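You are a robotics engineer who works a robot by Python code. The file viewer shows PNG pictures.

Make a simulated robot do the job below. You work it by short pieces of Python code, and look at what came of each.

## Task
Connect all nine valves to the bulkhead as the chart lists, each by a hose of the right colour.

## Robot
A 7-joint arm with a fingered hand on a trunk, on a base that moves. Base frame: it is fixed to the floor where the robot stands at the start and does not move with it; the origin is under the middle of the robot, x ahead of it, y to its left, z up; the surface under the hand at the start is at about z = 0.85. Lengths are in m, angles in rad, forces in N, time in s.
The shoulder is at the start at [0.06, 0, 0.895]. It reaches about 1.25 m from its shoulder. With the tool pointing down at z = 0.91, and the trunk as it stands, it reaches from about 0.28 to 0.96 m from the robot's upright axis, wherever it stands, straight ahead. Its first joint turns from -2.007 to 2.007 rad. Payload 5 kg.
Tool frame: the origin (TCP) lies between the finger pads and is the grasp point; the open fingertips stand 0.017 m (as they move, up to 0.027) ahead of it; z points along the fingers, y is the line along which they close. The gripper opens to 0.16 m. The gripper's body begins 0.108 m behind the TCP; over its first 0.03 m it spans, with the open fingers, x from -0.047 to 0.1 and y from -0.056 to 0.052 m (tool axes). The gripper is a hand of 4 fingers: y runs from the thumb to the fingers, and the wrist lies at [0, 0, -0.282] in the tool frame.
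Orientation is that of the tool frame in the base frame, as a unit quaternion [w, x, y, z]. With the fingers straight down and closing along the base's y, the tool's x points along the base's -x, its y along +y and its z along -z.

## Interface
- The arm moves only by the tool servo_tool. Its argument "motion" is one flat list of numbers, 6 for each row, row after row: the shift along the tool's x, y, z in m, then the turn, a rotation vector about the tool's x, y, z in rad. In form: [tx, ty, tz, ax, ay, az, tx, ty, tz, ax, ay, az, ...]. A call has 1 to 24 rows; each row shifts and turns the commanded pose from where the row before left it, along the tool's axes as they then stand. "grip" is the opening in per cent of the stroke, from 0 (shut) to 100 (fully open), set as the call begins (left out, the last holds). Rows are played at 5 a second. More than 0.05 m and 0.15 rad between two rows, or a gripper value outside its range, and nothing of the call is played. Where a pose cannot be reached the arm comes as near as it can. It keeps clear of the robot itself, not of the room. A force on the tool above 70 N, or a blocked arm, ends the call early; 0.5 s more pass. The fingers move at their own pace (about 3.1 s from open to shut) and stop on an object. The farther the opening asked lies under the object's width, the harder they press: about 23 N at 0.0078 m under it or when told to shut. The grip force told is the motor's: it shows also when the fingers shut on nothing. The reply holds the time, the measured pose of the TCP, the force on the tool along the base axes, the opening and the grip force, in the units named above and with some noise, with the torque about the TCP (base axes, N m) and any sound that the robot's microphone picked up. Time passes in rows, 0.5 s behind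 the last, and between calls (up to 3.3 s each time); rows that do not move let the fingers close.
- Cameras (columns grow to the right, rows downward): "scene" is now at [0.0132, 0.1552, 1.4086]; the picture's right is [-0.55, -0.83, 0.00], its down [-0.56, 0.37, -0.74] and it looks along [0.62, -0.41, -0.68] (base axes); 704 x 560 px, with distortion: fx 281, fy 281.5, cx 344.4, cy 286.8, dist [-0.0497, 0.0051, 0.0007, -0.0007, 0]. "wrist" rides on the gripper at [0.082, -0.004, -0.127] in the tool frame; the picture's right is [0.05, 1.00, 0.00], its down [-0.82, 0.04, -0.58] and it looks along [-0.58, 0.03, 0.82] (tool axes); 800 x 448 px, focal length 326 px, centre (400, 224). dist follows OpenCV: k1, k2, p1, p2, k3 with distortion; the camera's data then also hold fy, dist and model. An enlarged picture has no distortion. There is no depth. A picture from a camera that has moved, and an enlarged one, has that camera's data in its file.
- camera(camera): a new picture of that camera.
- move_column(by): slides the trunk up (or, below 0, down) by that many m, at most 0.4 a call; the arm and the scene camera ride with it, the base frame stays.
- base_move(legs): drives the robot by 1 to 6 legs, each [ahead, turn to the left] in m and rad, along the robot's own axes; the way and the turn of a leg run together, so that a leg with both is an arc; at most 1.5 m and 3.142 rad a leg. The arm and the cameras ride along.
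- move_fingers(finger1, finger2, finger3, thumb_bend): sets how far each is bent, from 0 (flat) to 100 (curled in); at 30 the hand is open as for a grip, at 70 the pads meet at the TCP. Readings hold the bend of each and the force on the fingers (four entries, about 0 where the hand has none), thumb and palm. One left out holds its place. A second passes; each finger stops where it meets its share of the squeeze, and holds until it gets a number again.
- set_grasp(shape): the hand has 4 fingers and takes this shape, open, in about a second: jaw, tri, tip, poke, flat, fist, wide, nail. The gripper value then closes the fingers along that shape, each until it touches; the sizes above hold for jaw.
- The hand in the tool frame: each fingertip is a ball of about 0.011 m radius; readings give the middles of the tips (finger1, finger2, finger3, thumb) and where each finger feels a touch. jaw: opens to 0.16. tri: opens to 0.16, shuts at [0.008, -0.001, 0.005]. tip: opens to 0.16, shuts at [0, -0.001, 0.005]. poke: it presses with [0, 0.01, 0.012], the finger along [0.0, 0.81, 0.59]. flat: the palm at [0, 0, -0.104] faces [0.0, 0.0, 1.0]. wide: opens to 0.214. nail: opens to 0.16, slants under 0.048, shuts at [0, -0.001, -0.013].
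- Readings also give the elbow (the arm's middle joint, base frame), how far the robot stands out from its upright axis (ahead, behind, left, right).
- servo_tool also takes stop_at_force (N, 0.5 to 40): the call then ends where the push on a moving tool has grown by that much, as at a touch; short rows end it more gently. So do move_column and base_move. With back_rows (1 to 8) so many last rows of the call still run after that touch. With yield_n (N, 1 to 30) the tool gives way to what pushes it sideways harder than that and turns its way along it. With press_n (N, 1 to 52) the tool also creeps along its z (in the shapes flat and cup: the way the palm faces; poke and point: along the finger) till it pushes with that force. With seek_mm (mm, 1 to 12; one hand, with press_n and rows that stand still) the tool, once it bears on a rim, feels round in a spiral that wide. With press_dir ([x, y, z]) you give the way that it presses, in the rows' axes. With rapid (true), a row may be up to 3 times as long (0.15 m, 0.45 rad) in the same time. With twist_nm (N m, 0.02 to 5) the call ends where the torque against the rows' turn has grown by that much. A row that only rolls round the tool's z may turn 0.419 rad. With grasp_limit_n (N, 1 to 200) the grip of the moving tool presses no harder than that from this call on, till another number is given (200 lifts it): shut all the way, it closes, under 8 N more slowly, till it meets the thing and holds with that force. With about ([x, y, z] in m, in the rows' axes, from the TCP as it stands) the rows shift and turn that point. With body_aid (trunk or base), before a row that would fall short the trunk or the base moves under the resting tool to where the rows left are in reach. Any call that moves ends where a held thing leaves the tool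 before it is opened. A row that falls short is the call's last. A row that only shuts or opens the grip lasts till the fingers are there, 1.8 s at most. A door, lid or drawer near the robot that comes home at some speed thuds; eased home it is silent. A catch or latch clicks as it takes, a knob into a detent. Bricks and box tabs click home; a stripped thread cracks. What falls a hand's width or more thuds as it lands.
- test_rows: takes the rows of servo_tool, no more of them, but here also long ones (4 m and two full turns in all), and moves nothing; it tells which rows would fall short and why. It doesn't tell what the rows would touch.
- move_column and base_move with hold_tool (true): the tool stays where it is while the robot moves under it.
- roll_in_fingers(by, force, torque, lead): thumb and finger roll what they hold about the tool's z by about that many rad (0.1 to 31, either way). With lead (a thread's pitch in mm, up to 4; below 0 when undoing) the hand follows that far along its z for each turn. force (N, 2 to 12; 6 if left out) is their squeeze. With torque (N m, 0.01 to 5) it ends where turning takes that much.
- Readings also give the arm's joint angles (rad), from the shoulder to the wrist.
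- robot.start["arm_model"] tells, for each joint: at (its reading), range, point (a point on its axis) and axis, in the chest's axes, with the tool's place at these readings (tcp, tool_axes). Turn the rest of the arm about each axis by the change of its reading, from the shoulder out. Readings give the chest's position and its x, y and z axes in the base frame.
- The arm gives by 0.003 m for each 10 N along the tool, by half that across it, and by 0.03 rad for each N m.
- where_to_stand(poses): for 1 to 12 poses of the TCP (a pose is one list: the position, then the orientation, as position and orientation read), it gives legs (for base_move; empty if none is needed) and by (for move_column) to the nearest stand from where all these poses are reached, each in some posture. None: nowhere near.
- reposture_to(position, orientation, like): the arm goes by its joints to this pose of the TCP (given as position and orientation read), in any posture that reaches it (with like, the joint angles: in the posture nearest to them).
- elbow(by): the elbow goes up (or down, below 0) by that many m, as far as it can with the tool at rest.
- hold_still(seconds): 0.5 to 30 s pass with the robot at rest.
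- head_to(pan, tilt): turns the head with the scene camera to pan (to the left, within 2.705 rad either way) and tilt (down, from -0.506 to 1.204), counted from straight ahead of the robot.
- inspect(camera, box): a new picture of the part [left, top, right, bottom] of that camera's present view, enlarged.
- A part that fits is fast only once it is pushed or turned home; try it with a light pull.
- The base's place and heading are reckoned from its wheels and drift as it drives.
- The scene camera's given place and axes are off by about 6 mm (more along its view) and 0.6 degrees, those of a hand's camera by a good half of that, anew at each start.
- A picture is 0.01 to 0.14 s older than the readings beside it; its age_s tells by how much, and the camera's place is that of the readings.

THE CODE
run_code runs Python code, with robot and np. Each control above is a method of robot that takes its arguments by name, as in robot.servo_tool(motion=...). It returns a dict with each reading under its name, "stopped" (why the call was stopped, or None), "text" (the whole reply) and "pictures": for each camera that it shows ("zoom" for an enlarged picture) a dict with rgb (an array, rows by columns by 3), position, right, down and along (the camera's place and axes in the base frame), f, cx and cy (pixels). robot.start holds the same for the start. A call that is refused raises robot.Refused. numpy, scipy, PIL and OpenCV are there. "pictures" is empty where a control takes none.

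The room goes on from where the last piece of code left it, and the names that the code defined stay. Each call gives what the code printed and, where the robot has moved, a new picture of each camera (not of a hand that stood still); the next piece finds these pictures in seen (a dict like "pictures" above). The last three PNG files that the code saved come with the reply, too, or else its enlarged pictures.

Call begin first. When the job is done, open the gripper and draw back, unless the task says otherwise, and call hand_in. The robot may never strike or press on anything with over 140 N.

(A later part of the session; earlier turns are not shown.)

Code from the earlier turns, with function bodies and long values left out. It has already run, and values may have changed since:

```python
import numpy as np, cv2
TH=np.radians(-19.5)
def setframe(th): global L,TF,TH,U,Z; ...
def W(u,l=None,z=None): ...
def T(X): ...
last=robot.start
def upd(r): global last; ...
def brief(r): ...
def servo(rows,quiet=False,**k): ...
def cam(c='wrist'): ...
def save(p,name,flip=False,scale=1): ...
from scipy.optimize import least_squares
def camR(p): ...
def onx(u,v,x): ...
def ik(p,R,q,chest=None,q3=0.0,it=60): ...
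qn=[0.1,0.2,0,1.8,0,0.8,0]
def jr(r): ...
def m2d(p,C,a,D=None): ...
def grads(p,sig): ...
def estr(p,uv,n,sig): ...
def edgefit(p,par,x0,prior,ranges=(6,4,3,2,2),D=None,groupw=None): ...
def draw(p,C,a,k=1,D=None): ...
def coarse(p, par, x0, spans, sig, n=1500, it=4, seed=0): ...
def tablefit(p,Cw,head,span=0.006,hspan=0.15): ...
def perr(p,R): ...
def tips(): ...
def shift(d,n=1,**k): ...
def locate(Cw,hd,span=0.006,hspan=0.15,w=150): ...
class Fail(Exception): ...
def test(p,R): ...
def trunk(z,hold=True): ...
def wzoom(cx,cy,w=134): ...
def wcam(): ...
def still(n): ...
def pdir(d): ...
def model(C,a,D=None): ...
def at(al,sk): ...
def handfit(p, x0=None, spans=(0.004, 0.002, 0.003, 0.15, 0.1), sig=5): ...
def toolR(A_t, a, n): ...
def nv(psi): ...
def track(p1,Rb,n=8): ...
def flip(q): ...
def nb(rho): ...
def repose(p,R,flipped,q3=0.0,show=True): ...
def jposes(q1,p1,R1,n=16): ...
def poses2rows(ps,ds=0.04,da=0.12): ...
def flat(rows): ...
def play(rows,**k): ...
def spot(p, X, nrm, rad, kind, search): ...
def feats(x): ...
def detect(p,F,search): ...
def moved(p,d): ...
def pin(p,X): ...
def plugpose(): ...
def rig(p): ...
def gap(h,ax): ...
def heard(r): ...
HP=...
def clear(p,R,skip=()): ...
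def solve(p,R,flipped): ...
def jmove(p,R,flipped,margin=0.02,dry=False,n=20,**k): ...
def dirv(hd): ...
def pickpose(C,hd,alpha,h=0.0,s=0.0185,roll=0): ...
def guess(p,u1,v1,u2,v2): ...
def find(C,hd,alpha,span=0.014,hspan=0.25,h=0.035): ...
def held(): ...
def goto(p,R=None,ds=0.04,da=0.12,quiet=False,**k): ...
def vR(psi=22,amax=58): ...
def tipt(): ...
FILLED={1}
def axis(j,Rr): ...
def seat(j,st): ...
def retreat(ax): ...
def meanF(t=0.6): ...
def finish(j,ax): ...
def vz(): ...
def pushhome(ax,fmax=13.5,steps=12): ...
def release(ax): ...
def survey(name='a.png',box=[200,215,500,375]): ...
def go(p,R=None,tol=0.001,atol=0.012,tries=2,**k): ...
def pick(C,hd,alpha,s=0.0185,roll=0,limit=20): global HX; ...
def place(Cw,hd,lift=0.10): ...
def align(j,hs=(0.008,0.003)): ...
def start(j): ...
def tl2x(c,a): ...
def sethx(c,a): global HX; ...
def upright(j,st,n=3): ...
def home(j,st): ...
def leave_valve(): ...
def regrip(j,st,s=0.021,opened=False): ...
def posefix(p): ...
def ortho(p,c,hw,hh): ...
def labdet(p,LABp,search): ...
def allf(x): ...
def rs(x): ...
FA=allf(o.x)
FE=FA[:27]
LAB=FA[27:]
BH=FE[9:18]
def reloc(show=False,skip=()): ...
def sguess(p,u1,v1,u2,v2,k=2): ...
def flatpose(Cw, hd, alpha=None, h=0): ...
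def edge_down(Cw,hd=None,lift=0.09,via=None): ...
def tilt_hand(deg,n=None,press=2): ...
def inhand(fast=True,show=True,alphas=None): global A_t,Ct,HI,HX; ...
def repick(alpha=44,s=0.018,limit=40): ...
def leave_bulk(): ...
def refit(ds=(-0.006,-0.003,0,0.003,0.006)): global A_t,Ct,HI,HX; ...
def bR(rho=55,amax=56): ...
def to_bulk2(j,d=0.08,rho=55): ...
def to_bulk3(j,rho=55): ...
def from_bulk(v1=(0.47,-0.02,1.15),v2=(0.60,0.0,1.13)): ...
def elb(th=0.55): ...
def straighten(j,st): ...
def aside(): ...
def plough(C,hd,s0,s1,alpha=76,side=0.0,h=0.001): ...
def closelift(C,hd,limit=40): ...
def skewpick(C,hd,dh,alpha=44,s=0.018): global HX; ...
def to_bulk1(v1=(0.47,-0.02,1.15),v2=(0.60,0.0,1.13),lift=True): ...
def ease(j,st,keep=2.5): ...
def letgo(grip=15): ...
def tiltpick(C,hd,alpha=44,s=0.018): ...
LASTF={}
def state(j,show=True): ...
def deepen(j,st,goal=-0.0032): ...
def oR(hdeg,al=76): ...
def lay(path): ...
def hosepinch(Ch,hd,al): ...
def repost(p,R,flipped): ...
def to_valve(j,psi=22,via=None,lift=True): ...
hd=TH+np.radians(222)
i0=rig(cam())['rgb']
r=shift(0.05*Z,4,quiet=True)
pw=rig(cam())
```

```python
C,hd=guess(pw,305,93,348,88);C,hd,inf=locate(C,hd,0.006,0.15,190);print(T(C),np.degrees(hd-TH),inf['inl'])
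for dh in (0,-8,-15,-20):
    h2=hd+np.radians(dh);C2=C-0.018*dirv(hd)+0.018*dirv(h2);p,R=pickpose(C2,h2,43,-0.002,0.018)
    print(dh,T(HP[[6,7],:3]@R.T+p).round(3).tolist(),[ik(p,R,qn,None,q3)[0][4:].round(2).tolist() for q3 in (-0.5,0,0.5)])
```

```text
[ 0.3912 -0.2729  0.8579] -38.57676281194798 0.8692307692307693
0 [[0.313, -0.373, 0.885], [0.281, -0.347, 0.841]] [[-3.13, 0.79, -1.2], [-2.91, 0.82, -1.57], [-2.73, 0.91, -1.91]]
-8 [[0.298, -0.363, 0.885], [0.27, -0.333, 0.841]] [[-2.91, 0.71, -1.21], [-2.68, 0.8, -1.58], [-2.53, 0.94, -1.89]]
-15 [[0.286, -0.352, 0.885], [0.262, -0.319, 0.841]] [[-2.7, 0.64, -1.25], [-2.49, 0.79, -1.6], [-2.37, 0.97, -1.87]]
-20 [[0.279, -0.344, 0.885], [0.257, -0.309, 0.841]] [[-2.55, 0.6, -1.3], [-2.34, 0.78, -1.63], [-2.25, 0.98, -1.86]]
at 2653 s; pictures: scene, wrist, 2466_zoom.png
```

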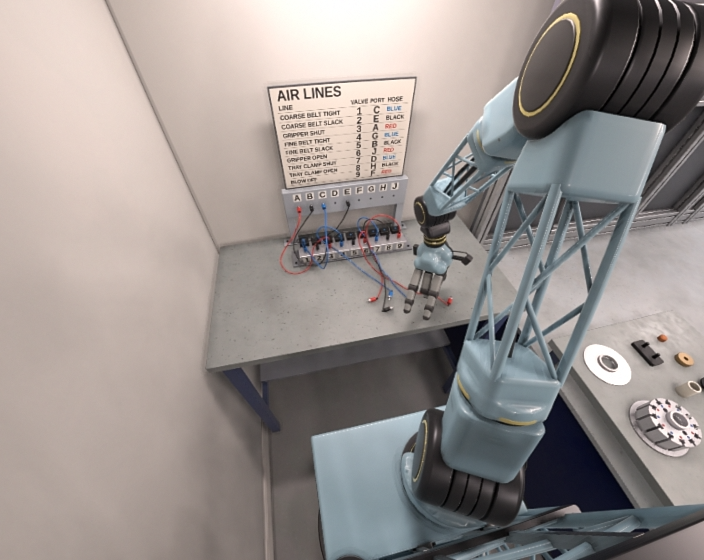

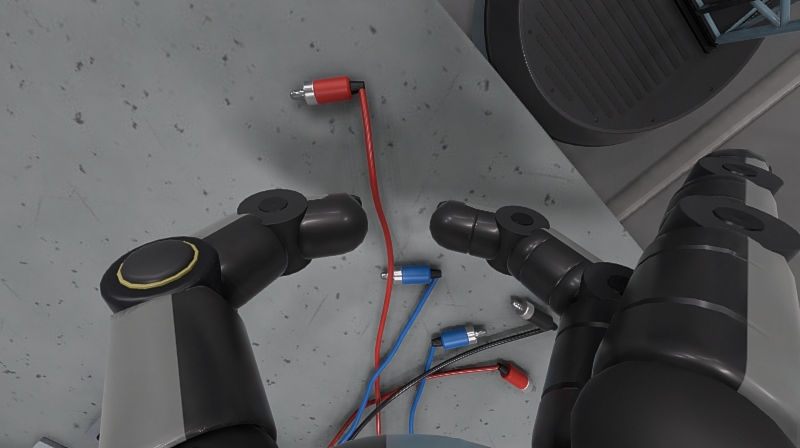

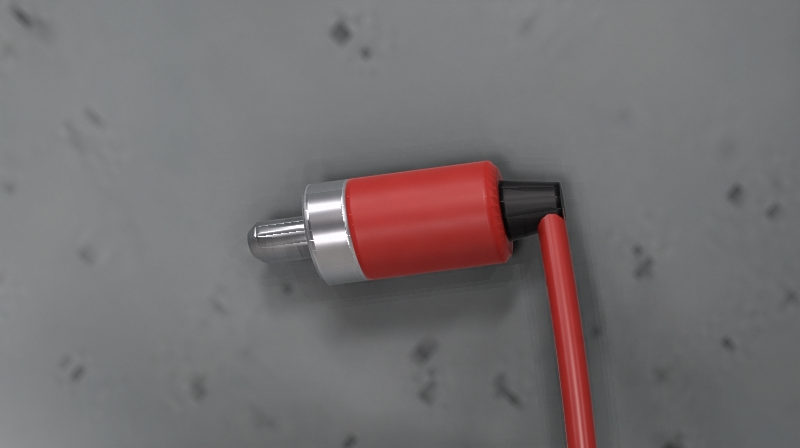

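```python
shift(0.06*Z,3,quiet=True)
h2=hd-np.radians(14)
r=jmove(*pickpose(C,h2,43,0.11),False,margin=0.03);jr(r)
go(*pickpose(C,h2,43,0.035),tol=0.002,atol=0.02,stop_at_force=4)
C,hd,inf=locate(C,hd,0.008,0.2,190);print(T(C),np.degrees(hd-TH),inf['inl']);save(inf['im'],'a.png')
skewpick(C,hd,-14,43,0.018);jr(last)
```

```text
Traceback (most recent call last):
  File "code210", line 4, in <module>
    r=jmove(*pickpose(C,h2,43,0.11),False,margin=0.03);jr(r)
  File "code47", line 22, in jmove
    if (q1<JR[:,0]+0.03).any() or (q1>JR[:,1]-0.03).any():raise Fail('limits %s'%q1.round(2))
                                                          ^^^^^^^^^^^^^^^^^^^^^^^^^^^^^^^^^^^
Fail: limits [ 0.3   0.22  0.    2.56 -2.22  0.56 -1.96]
at 2654 s; pictures: scene, wrist
```

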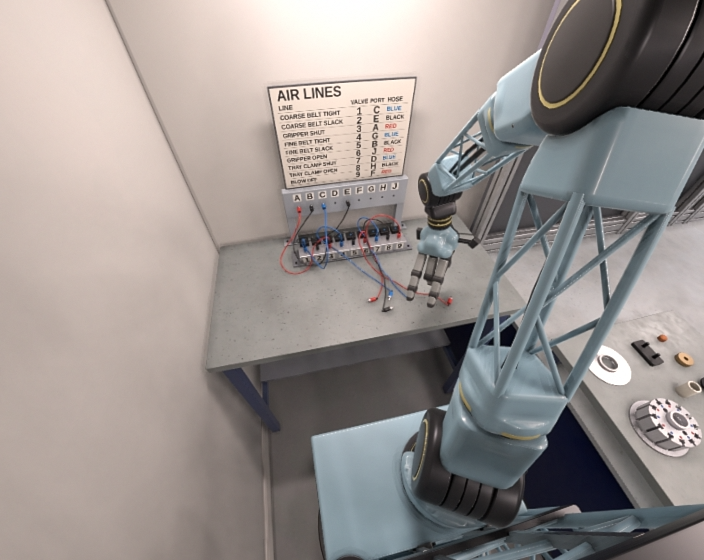

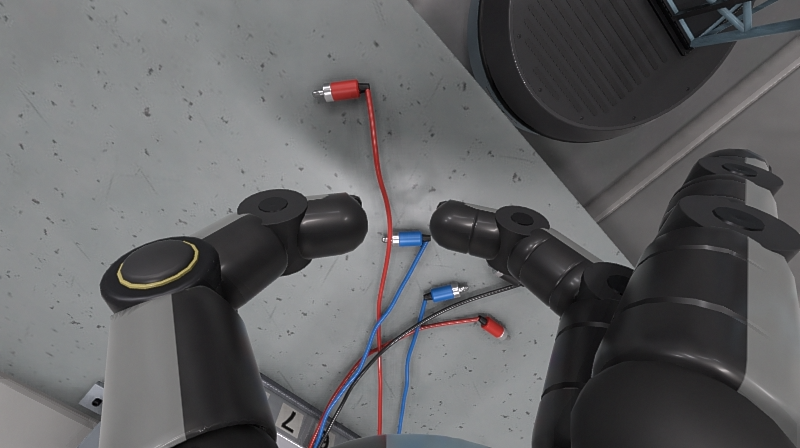

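```python
for z in (1.1,1.2,1.28):
    print(z,[ik(*pickpose(C,h2,43,h),qn,z)[0].round(2).tolist() for h in (0.0,0.1)])
```

```text
1.1 [[0.3, 0.54, -0.0, 2.57, -2.5, 0.79, -1.6], [0.3, 0.26, -0.0, 2.57, -2.27, 0.59, -1.9]]
1.2 [[0.3, 0.82, -0.0, 2.5, -2.6, 0.98, -1.44], [0.3, 0.54, -0.0, 2.57, -2.5, 0.79, -1.6]]
1.28 [[0.3, 1.03, 0.0, 2.41, -2.64, 1.08, -1.37], [0.3, 0.77, 0.0, 2.52, -2.59, 0.94, -1.47]]
at 2654 s; pictures: none, as the robot has not moved
```

```python
trunk(1.28);jr(last)
r=jmove(*pickpose(C,h2,43,0.085),False,margin=0.025);jr(r)
go(*pickpose(C,h2,43,0.035),tol=0.002,atol=0.02,stop_at_force=4)
C,hd,inf=locate(C,hd,0.008,0.2,190);print(T(C),np.degrees(hd-TH),inf['inl']);save(inf['im'],'a.png')
skewpick(C,hd,-14,43,0.018);jr(last)
```

```text
q [ 0.42  0.62  0.16  2.13 -0.55  0.6  -2.1 ] []
  q [ 0.12  0.81 -0.18  2.51 -2.66  0.89 -1.3 ] []
[ 0.3904 -0.2718  0.8586] -38.53818293486136 0.8615384615384616
touch: tips z [0.8848 0.8614 0.8424 0.8638] [0.0, 0.1, 0.1, 0.0, 0.8, 0.0]
[13.0, 74.0, 22.0, 58.0] [[0.0305, 0.1108, -0.0039], [-0.0004, 0.0105, -0.0122], [-0.0302, 0.1007, 0.001], [-0.0004, -0.0186, -0.0144]] 0.0053 [0.0, 3.5, 0.0, 0.0, 4.5, 0.0] 3.0
[3.0, 74.0, 5.0, 59.0] [[0.0298, 0.1236, -0.014], [0.0001, 0.0122, -0.011], [-0.0295, 0.1211, -0.0113], [-0.0003, -0.0169, -0.0141]] 0.1289 [0.0, 8.9, 0.0, 0.0, 8.9, 0.0] 9.5
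hand [ 1.51 -3.25  7.29] [43.9 -1.3] 0.65
  q [ 0.13  0.94 -0.17  2.47 -2.69  0.97 -1.24] []
at 2680 s; pictures: scene, wrist, a.png, b.png
```

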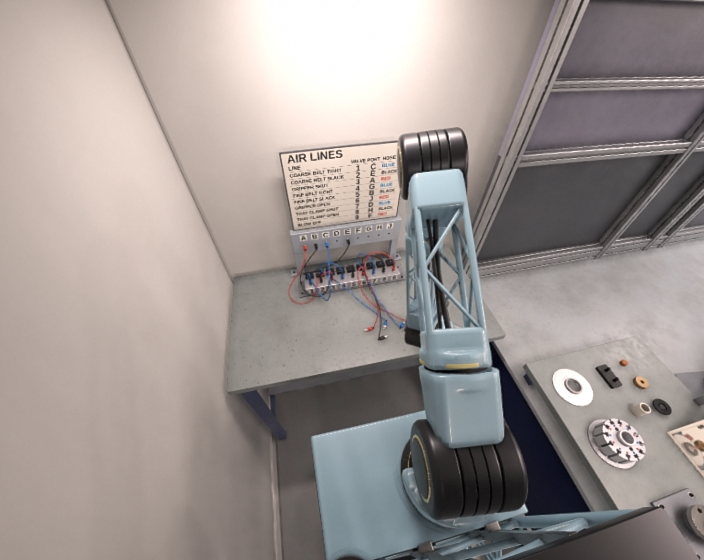

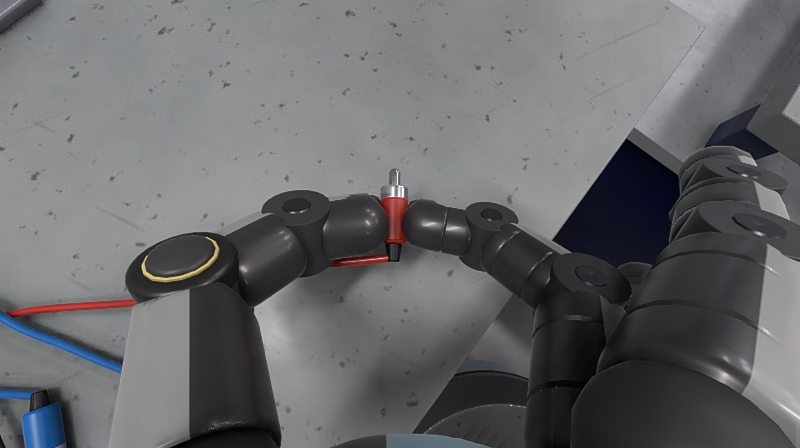

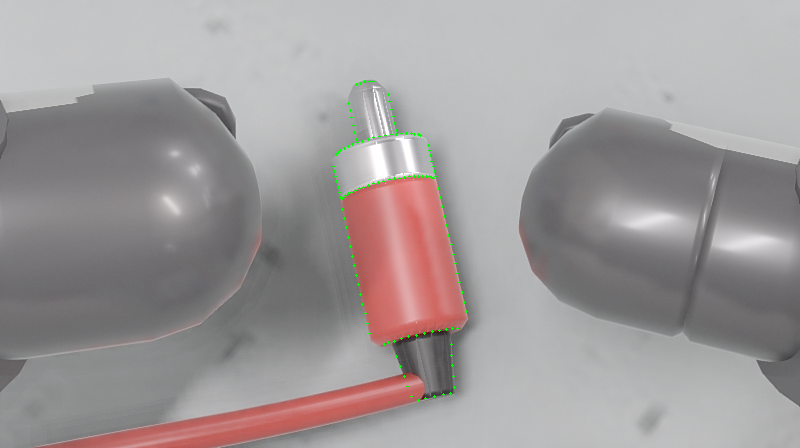

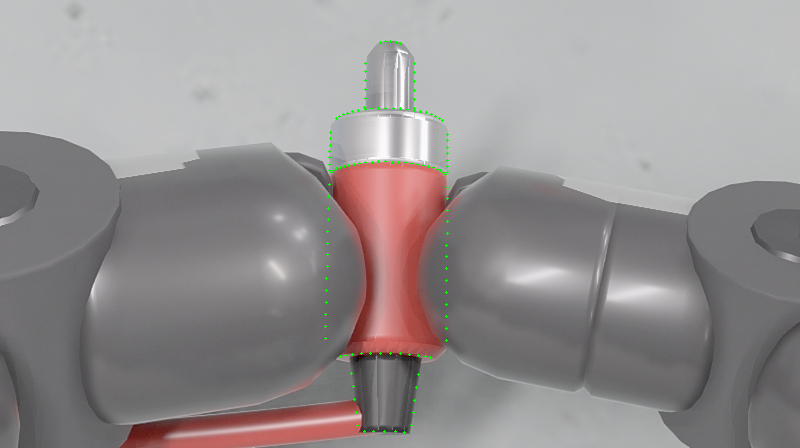

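```python
Rp=oR(-95,44)
r=go(W(0.45,-0.24,1.0),Rp,tol=0.005,atol=0.04,stop_at_force=4,ds=0.03)
trunk(1.1);jr(last)
r=go(W(0.47,-0.22,1.14),Rp,tol=0.005,atol=0.04,stop_at_force=4,ds=0.03);elb(0.3);jr(last);inhand()
jmove(W(0.60,-0.20,1.13),bR(),True,dry=True)
for j in (17,16,15,14,12):
    Rb=bR();p=BH[j-9]+0.009*U-Rb@tipt();print(j,solve(p,Rb,True).round(2),clear(p,Rb,skip=('panel',)))
```

```text
q [-0.05  0.41 -0.14  2.1  -1.    0.95 -2.4 ] []
  q [-0.05  0.26 -0.1   1.94 -0.87  1.17 -2.64] []
hand [ 1.42 -3.33  7.07] [43.2 -1. ] 0.65
[ 0.08  0.23  0.    2.25  0.93 -0.68 -0.08] (0.0844, 'chart', 7) 40
[ 0.472 -0.222  1.138]
[ 0.509 -0.13   1.053]
[ 0.565 -0.058  1.034]
[ 0.621 -0.045  1.06 ]
[ 0.643 -0.102  1.101]
[ 0.6  -0.2   1.13]
17 [ 0.04  0.65  0.    1.85  0.97 -0.71 -0.08] (0.0184, 'chart', 6)
16 [-0.03  0.64  0.    1.85  1.05 -0.75 -0.12] (0.015, 'chart', 6)
15 [-0.1   0.65  0.    1.85  1.13 -0.78 -0.15] (0.0151, 'chart', 6)
14 [-0.17  0.66  0.    1.83  1.2  -0.82 -0.18] (0.0152, 'chart', 6)
12 [-0.3   0.69  0.    1.77  1.35 -0.89 -0.25] (0.0153, 'chart', 6)
at 2695 s; pictures: scene, wrist, 2491_zoom.png
```

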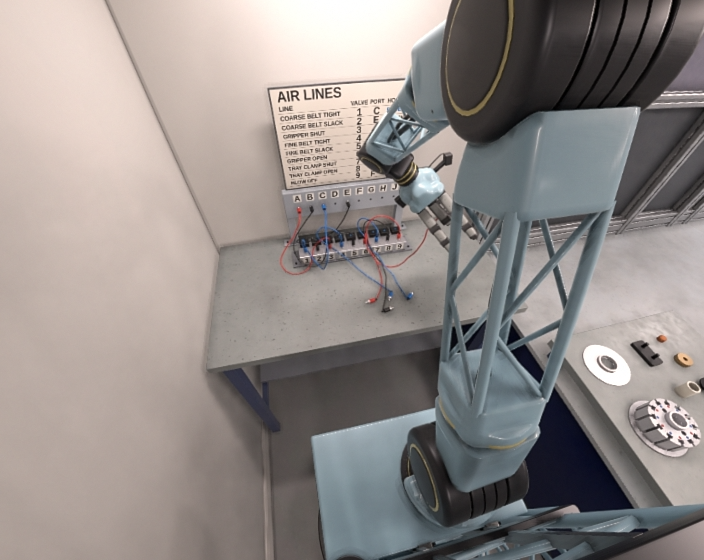

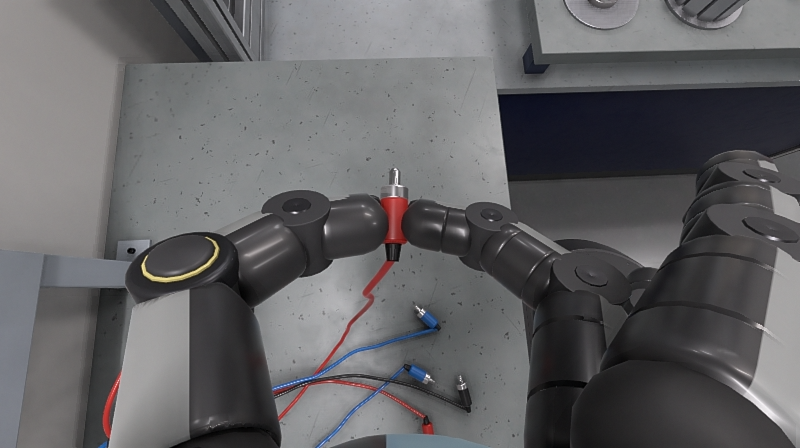

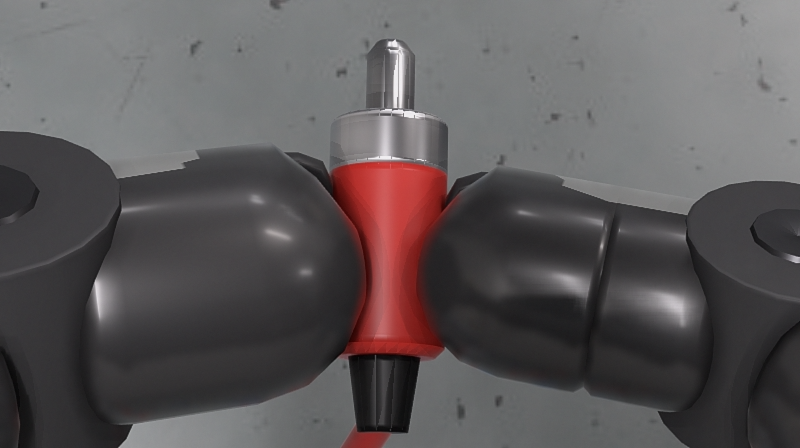

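```python
r=jmove(W(0.60,-0.20,1.13),bR(),True,margin=0.045);elb();jr(last);inhand()
to_bulk2(17)
st=to_bulk3(17)
save(rig(cam()),'a.png',scale=1.5)
```

```text
q [ 0.2   0.23  0.13  2.25  0.95 -0.7  -0.11] []
hand [ 1.73 -3.31  7.33] [46.6 -0.8] 0.75
clear (0.0051, 'panel', 1)
  q [ 0.16  0.54  0.15  2.05  1.   -0.83 -0.11] []
hand [ 1.76 -3.29  7.56] [46.6 -0.8] 0.73
Traceback (most recent call last):
  File "code214", line 4, in <module>
    st=to_bulk3(17)
  File "code118", line 15, in to_bulk3
    inhand();Rb=bR(rho);F,Rr,p=reloc(True,FILLED)
                               ~~~~~^^^^^^^^^^^^^
  File "code85", line 32, in reloc
    save(p,'c.png');raise Fail('few features %d'%len(ob))
                    ^^^^^^^^^^^^^^^^^^^^^^^^^^^^^^^^^^^^^
Fail: few features 2
at 2714 s; pictures: scene, wrist, c.png
```

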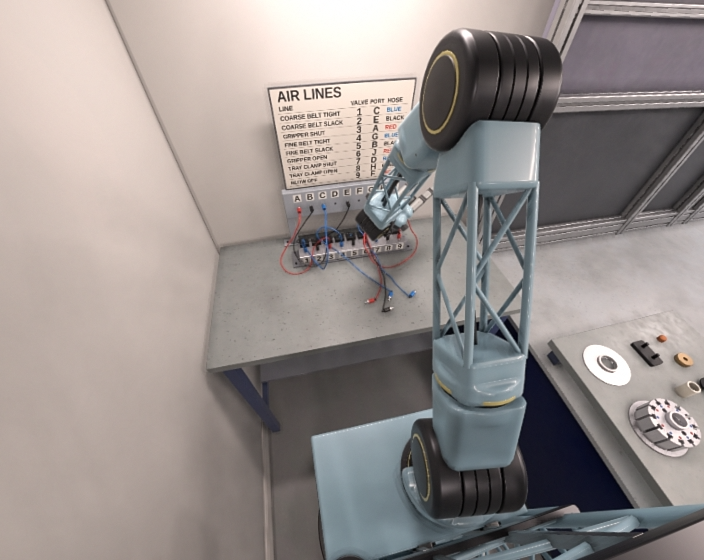

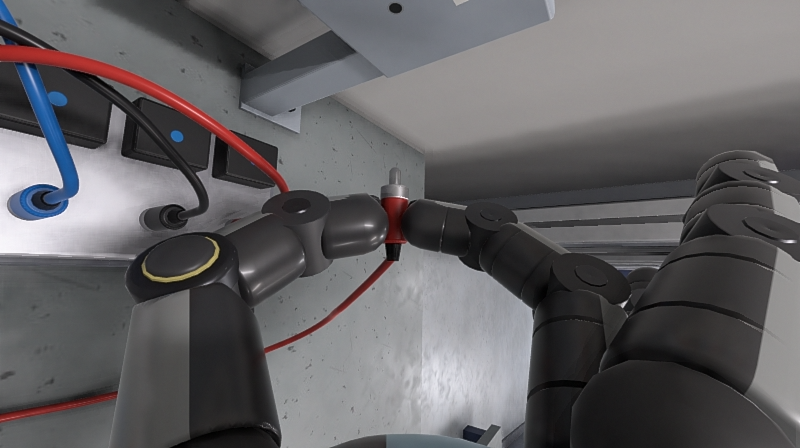

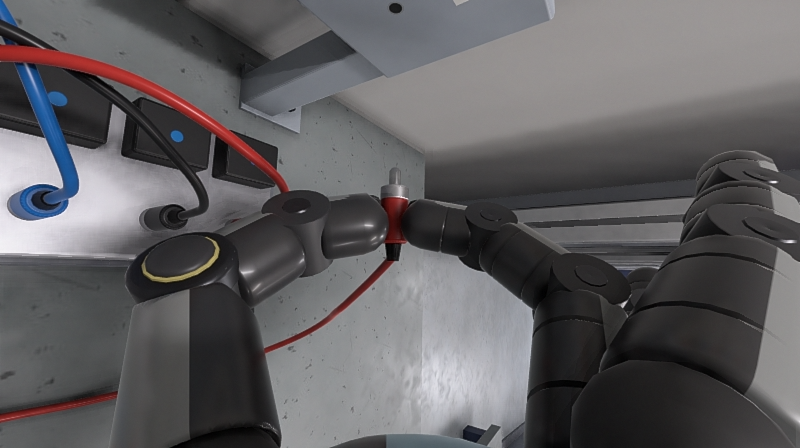

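```python
import inspect
inhand()
Rb=bR()
r=go(BH[8]+0.003*L-0.03*U-Rb@tipt(),Rb,tol=0.002,atol=0.02,stop_at_force=5);brief(r)
try:
    F,Rr,p=reloc(True,FILLED)
    print(T(F[17]),T(BH[8]))
except Fail as e: print(e)
save(cam(),'c.png',True)
```

```text
hand [ 1.76 -3.29  7.56] [46.6 -0.8] 0.72
t 2716.7 T [ 0.7331 -0.1829  1.0233] F [0.3 0.  0.4] M [ 0.03  0.   -0.05] w 0.1306 gf 9.0 stop None
reloc [16, 17, 25] rms 0.03 d [ 1.4 -3.1 -0.4] [-0.11  0.14  0.24] sd [0.77 0.51 0.25]
[ 0.7815 -0.179   1.0204] [ 0.7826 -0.1826  1.0204]
at 2717 s; pictures: scene, wrist, c.png
```

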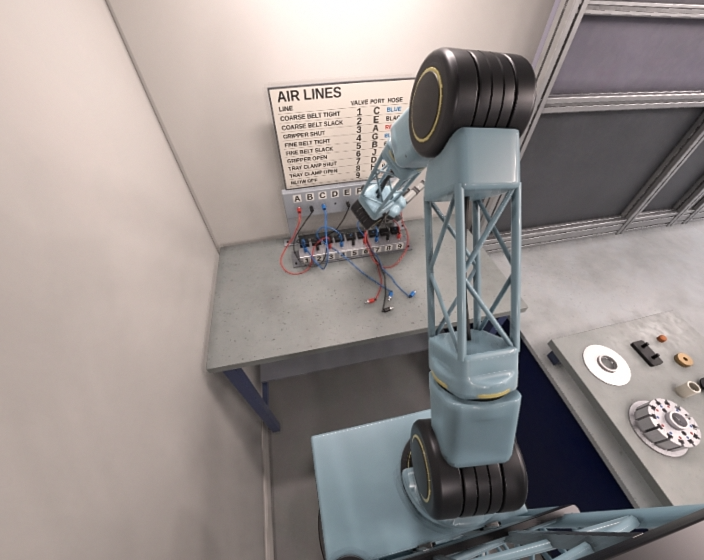

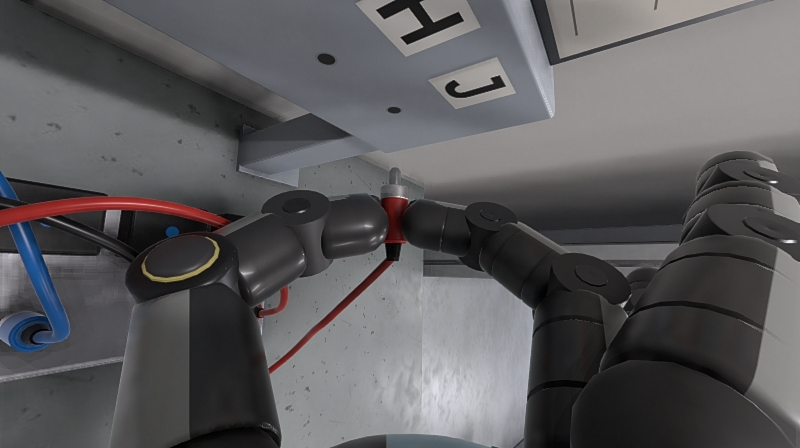

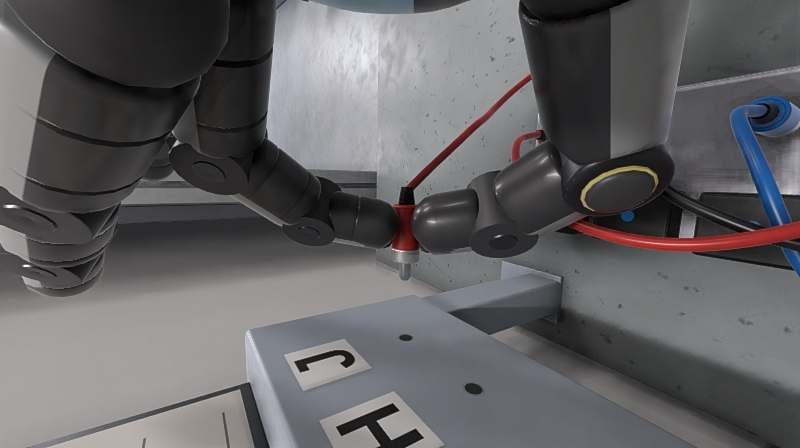

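```python
LASTF[17]=(F,Rr)
Rb=bR()
r=go(F[17]-0.014*U-Rb@tipt(),Rb,tol=0.002,atol=0.02,stop_at_force=5);brief(r)
try:
    F,Rr,p=reloc(True,FILLED);print(T(F[17]))
    LASTF[17]=(F,Rr)
except Fail as e: print(e)
st=state(17)
save(wzoom(397,195,200),'a.png',True)
```

```text
t 2718.6 T [ 0.75   -0.182   1.0231] F [-0.3  0.1  0.9] M [-0.   -0.02  0.05] w 0.1306 gf 8.5 stop None
reloc [15, 16, 17, 43] rms 0.03 d [-0.3 -3.7 -1.7] [0.05 0.16 0.19] sd [0.26 0.22 0.31]
[ 0.7828 -0.1787  1.0216]
  h 14.2 lat [-0.  -0.7 -0.5] tilt 0.5 alpha 46.8 inl 0.63 sd 9000.0
at 2720 s; pictures: scene, wrist, c.png, a.png
```

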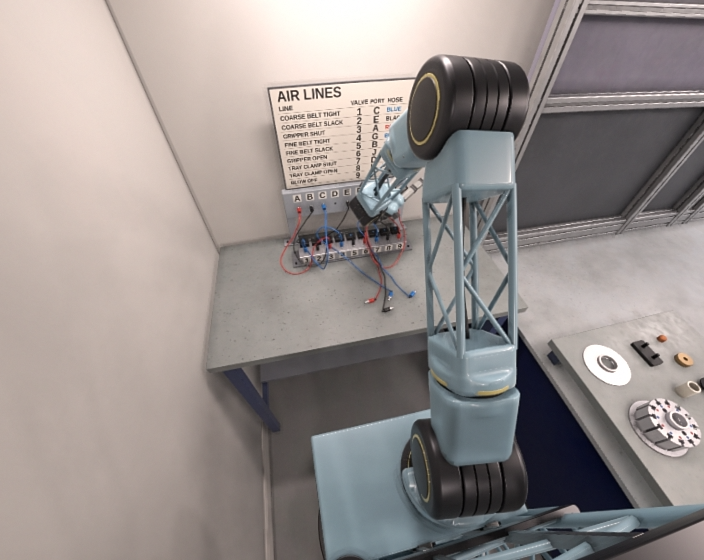

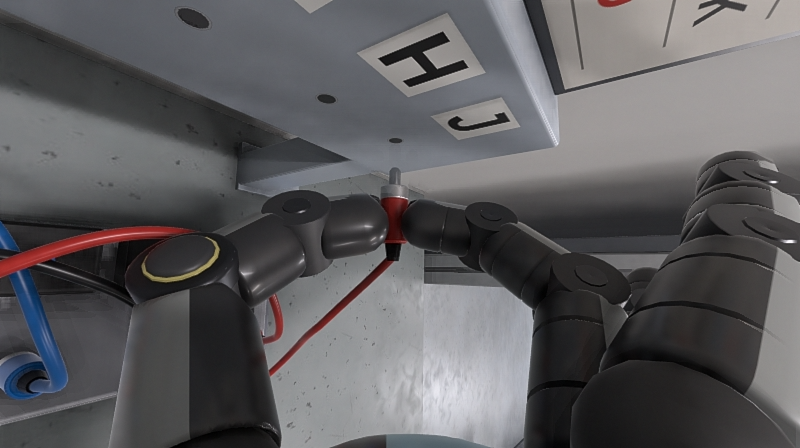

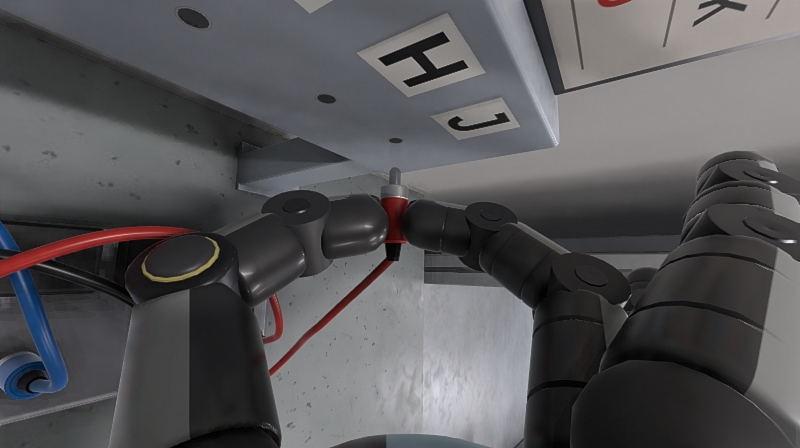

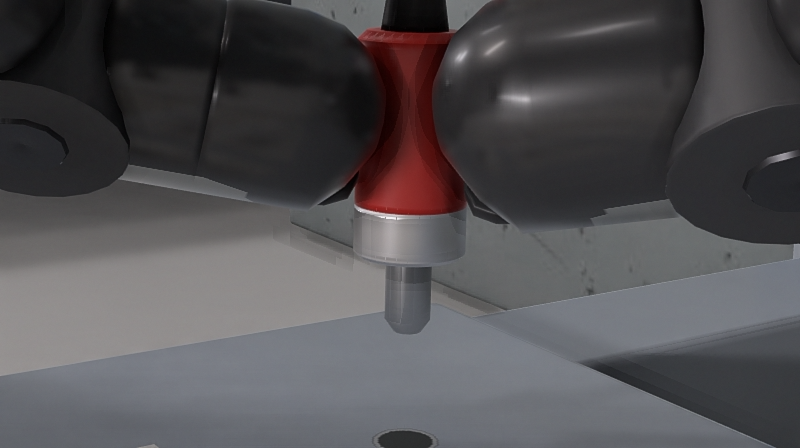

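```python
DW={'d':np.zeros(6)}
def reloc(show=False,skip=()):
    upd(robot.hold_still(seconds=0.5));p=rig(cam());p['gray']=p['rgb'].astype(np.float32).mean(2)
    def run(d,stages):
        for s,sl in stages:
            pm=moved(p,d);ob=[(j,q) for j,q in detect(pm,FE,s) if j not in skip]+labdet(pm,LAB,sl)
            if len(ob)<3:raise Fail('few features %d'%len(ob))
            J=[j for j,_ in ob];Qs=np.array([q for _,q in ob])
            o=least_squares(lambda d:np.r_[(pin(moved(p,d),FA[J])-Qs).ravel()/0.25,d/np.r_[[0.003]*3,[0.008]*3]],d,loss='soft_l1',x_scale=0.001);d=o.x
        return d,o,J
    try:d,o,J=run(np.zeros(6),((12,0.009),(4,0.003),(2.5,0.002)))
    except Fail:
        try:d,o,J=run(DW['d'],((5,0.004),(2.5,0.002)))
        except Fail:
            save(p,'c.png');raise
    DW['d']=d
    pm=moved(p,d);Rr=camR(p)@camR(pm).T
    F=(FE-pm['position'])@Rr.T+p['position']
    cov=np.linalg.inv(o.jac.T@o.jac);p['sd']=np.sqrt(np.diag(cov))[:3].max()
    if show:print('reloc',J,'rms',round(0.25*o.fun[:-6].std(),2),'d',(T(d[:3])*1000).round(1),np.degrees(d[3:]).round(2),'sd',(np.sqrt(np.diag(cov))[:3]*1000).round(2))
    return F,Rr,p
F,Rr,p=reloc(True,FILLED);LASTF[17]=(F,Rr)
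st=state(17)
st=align(17)
save(wzoom(397,195,170),'a.png',True)
```

```text
reloc [15, 16, 17, 43] rms 0.04 d [-0.3 -3.6 -1.7] [0.05 0.17 0.2 ] sd [0.26 0.22 0.31]
  h 14.1 lat [-0.  -0.7 -0.4] tilt 0.5 alpha 46.8 inl 0.65 sd 0.5
  h 14.1 lat [-0.  -0.7 -0.4] tilt 0.5 alpha 46.8 inl 0.66 sd 0.5
  h 7.9 lat [-0.   0.4 -0.1] tilt 0.5 alpha 47.0 inl 0.73 sd 0.4
  h 3.6 lat [ 0.  -0.9  1.4] tilt 0.5 alpha 47.0 inl 0.73 sd 9000.0
  h 3.8 lat [-0.  -0.3 -0.8] tilt 0.6 alpha 47.1 inl 0.73 sd 9000.0
at 2726 s; pictures: scene, wrist, c.png, a.png
```

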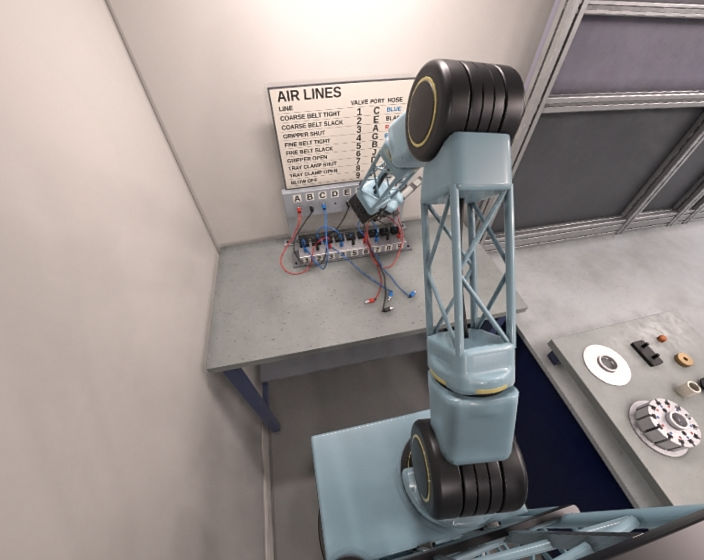

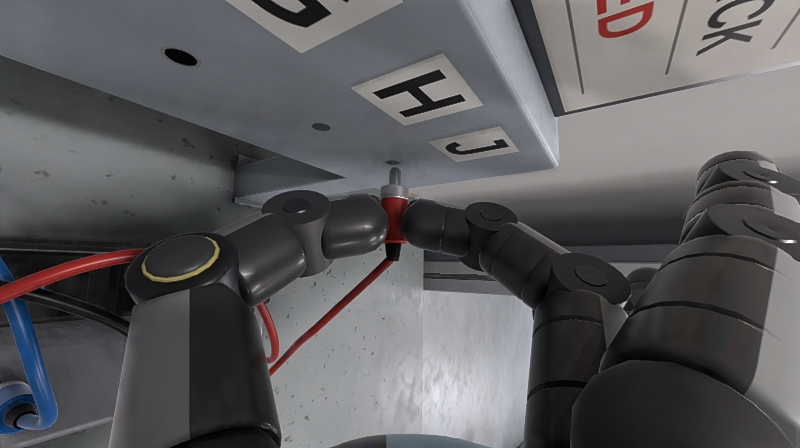

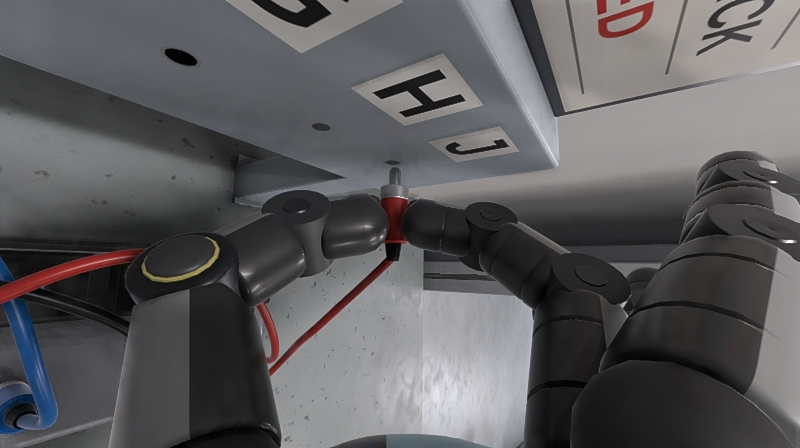

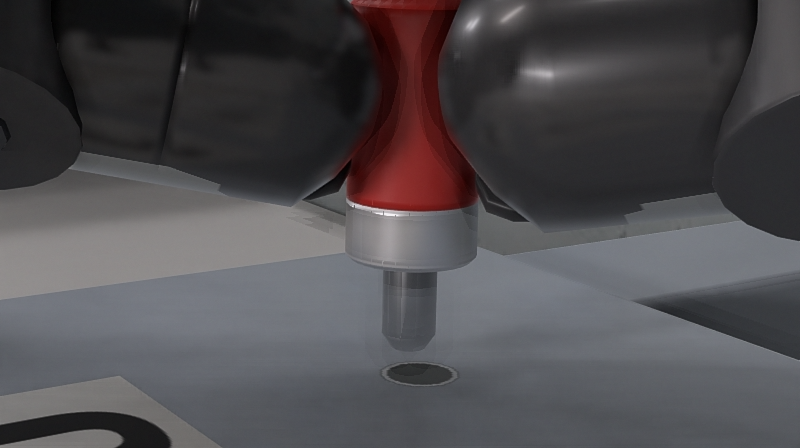

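```python
def reloc(show=False,skip=()):
    upd(robot.hold_still(seconds=0.5));p=rig(cam());p['gray']=p['rgb'].astype(np.float32).mean(2)
    def run(d,stages,d0,sig,nmin):
        for s,sl in stages:
            pm=moved(p,d);ob=[(j,q) for j,q in detect(pm,FE,s) if j not in skip]+labdet(pm,LAB,sl)
            if len(ob)<nmin:raise Fail('few features %d'%len(ob))
            J=[j for j,_ in ob];Qs=np.array([q for _,q in ob])
            o=least_squares(lambda d:np.r_[(pin(moved(p,d),FA[J])-Qs).ravel()/0.25,(d-d0)/np.r_[[sig[0]]*3,[sig[1]]*3]],d,loss='soft_l1',x_scale=0.001);d=o.x
        return d,o,J
    try:d,o,J=run(np.zeros(6),((12,0.009),(4,0.003),(2.5,0.002)),0,(0.003,0.008),3)
    except Fail:
        try:d,o,J=run(DW['d'],((6,0.004),(3,0.002)),DW['d'],(0.001,0.003),1)
        except Fail:
            save(p,'c.png');raise
    if len(J)>=3:DW['d']=d
    pm=moved(p,d);Rr=camR(p)@camR(pm).T
    F=(FE-pm['position'])@Rr.T+p['position']
    cov=np.linalg.inv(o.jac.T@o.jac);p['sd']=np.sqrt(np.diag(cov))[:3].max()
    if show:print('reloc',J,'rms',round(0.25*o.fun[:-6].std(),2),'d',(T(d[:3])*1000).round(1),np.degrees(d[3:]).round(2),'sd',(np.sqrt(np.diag(cov))[:3]*1000).round(2))
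    return F,Rr,p
F,Rr,p=reloc(True,FILLED)
F,Rr,p=reloc(True,FILLED|{17})
st=state(17)
```

```text
reloc [15, 16, 17, 43] rms 0.03 d [ 0.8 -3.9 -1. ] [0.11 0.18 0.23] sd [0.23 0.21 0.27]
reloc [15, 16, 43] rms 0.02 d [ 0.7 -3.9 -1. ] [0.12 0.17 0.24] sd [0.24 0.22 0.23]
  h 2.9 lat [-0.   0.8 -0.9] tilt 0.6 alpha 47.1 inl 0.74 sd 0.2
at 2728 s; pictures: scene, wrist, 2544_zoom.png
```

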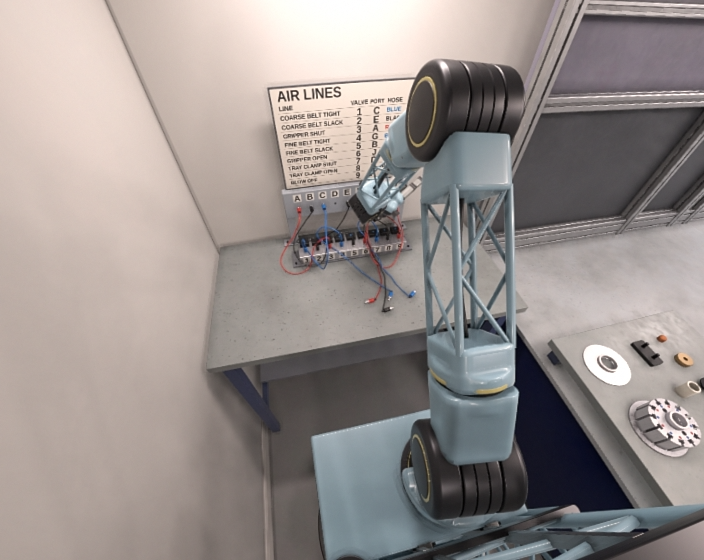

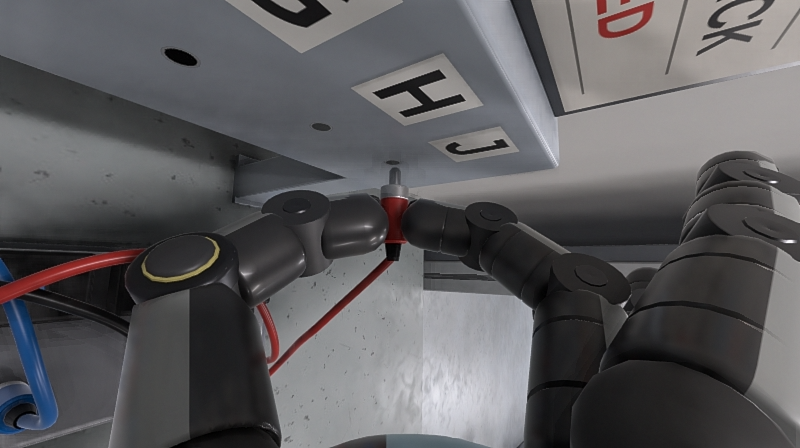

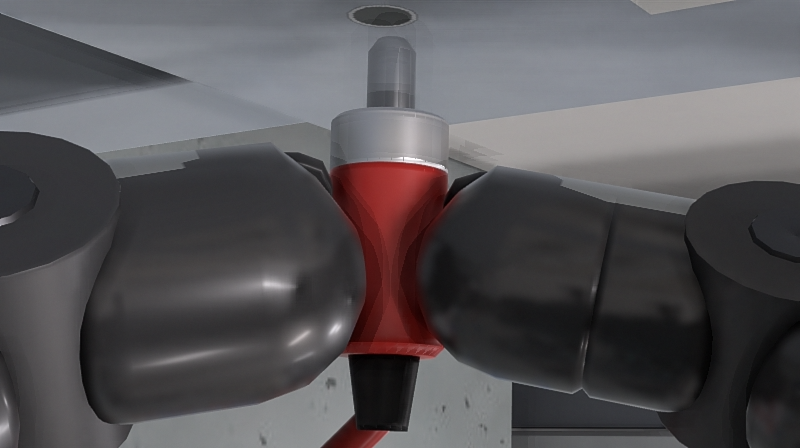

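```python
def enter(j):
    st=state(j)
    for i in range(3):
        if np.linalg.norm(st['lat'])<0.0009:break
        shift(0.6*st['lat']+(st['h']-0.0015)*st['ax']*0.4,2,quiet=True);st=state(j)
    for k in range(3):
        r=shift(st['lat']*0.5+(st['h']+0.006)*st['ax'],9,stop_at_force=3,quiet=True);st=state(j)
        if st['h']<-0.0012 and np.linalg.norm(st['lat'])<0.0016:break
        print('  missed, again');shift(-0.004*st['ax'],2,quiet=True);st=align(j,(0.002,))
    else:raise Fail('cannot enter')
    print(T(r['ft_force']).round(1))
    return st
st=enter(17)
st=deepen(17,st)
save(wzoom(397,195,170),'a.png',True)
```

```text
h 2.9 lat [-0.   0.8 -0.9] tilt 0.6 alpha 47.1 inl 0.73 sd 0.2
  h 1.6 lat [-0.  -0.1 -0.7] tilt 0.6 alpha 47.0 inl 0.75 sd 0.2
  h -1.5 lat [0.  0.2 0.2] tilt 0.7 alpha 46.2 inl 0.70 sd 0.2
[-0.2 -0.4 -0.4]
  h -1.6 lat [-0.   0.2 -0. ] tilt 1.6 alpha 46.1 inl 0.69 sd 0.2
   F [-2.3  1.6 -1.9] slip 0.0
  h -2.4 lat [0.  0.3 0.2] tilt 1.2 alpha 47.0 inl 0.72 sd 0.3
   F [-4.2  0.5 -0.9] slip -0.0
  h -2.9 lat [0.  0.1 0.2] tilt 2.9 alpha 49.3 inl 0.68 sd 0.2
   F [-3.8  0.8 -0.6] slip 0.5
  h -4.1 lat [0.  0.2 0.2] tilt 1.8 alpha 48.6 inl 0.72 sd 0.2
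   F [-3.4 -0.6 -1.3] slip 1.0
at 2739 s; pictures: scene, wrist, a.png
```

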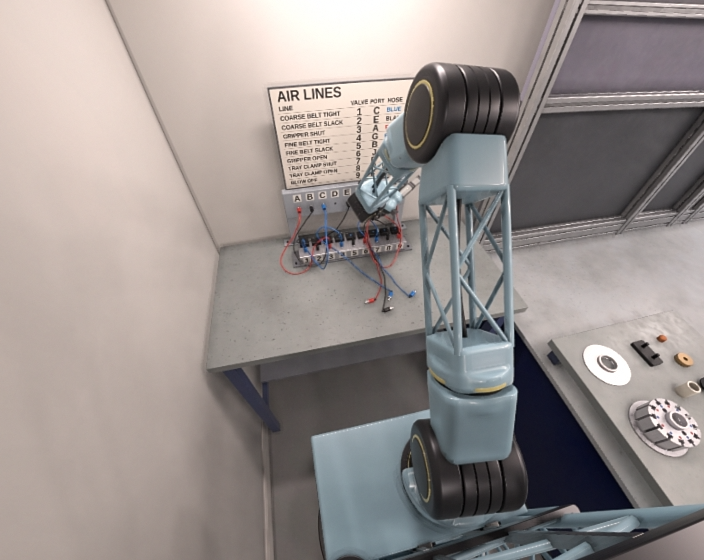

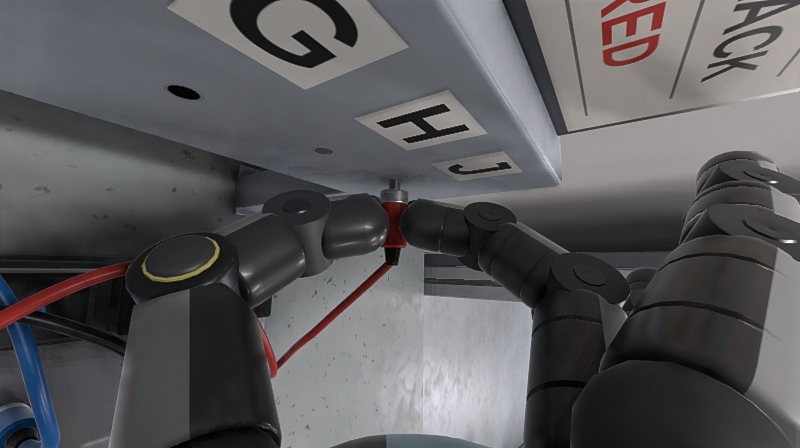

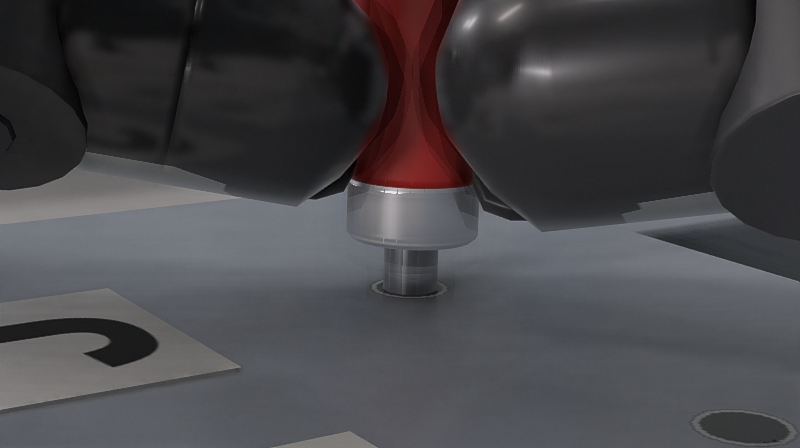

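```python
st=ease(17,st)
st=regrip(17,st,opened=True)
save(wzoom(397,205,200),'a.png',True)
```

```text
h -3.8 lat [0.  0.3 0.3] tilt 1.1 alpha 47.7 inl 0.88 sd 0.2
  h -3.9 lat [0.  0.2 0.3] tilt 1.4 alpha 48.0 inl 0.86 sd 0.2
  h -3.5 lat [-0.   0.3 -0.2] tilt 0.8 alpha 47.3 inl 0.82 sd 0.2
   [0.1, 21.8, 0.1, 0.1, 20.7, 0.0] [None, [0.0016, 0.0066, -0.0125], None, [-0.0007, -0.0075, -0.0141]] [-5.2 -0.   0.9]
  h -3.6 lat [0.  0.  0.1] tilt 0.6 alpha 46.2 inl 0.69 sd 0.2
at 2748 s; pictures: scene, wrist, b.png, a.png
```

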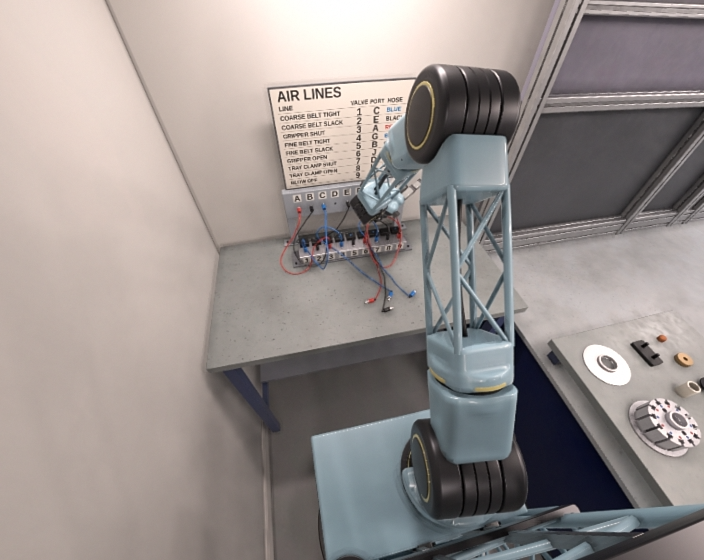

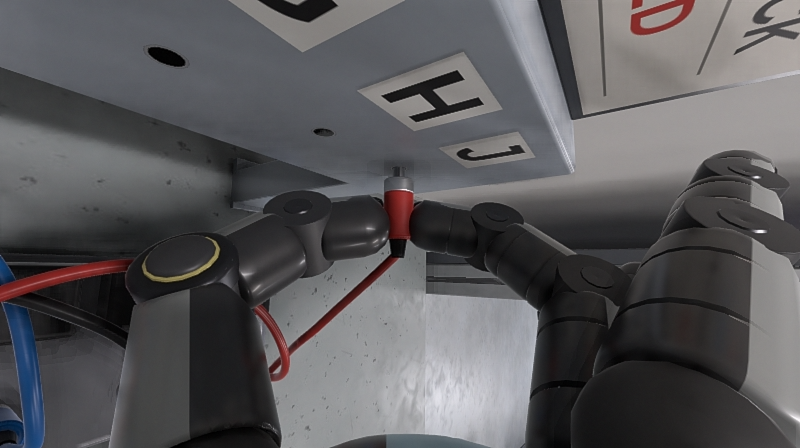

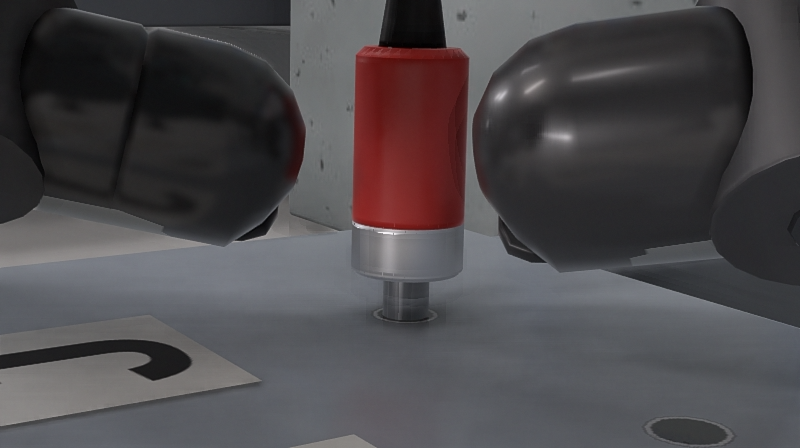

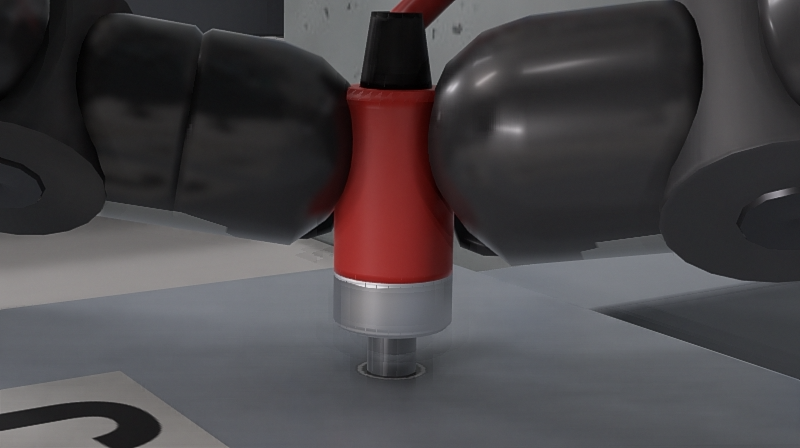

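```python
home(17,st)
print(FILLED)
```

```text
push [-9.2 -0.7  0.3] [];   push [-9.3  0.6  0.4] [];   push [-10.   -0.1  -0.4] ['heard: snap'];   push [-13.2  -0.1  -0.1] [];   push [-15.9  -0.6  -0.1] [];
  h -9.1 lat [-0. -0. -0.] tilt 0.4 alpha 46.3 inl 0.66 sd 0.2
t 2763.8 T [ 0.7062 -0.1299  1.0549] F [ 0.2  0.4 -0.3] M [0. 0. 0.] w 0.018 gf 0.0 stop None
[]
{0, 1, 2, 3, 4, 5, 6, 7, 8, 9, 10, 11, 13, 17}
at 2764 s; pictures: scene, wrist, a.png
```

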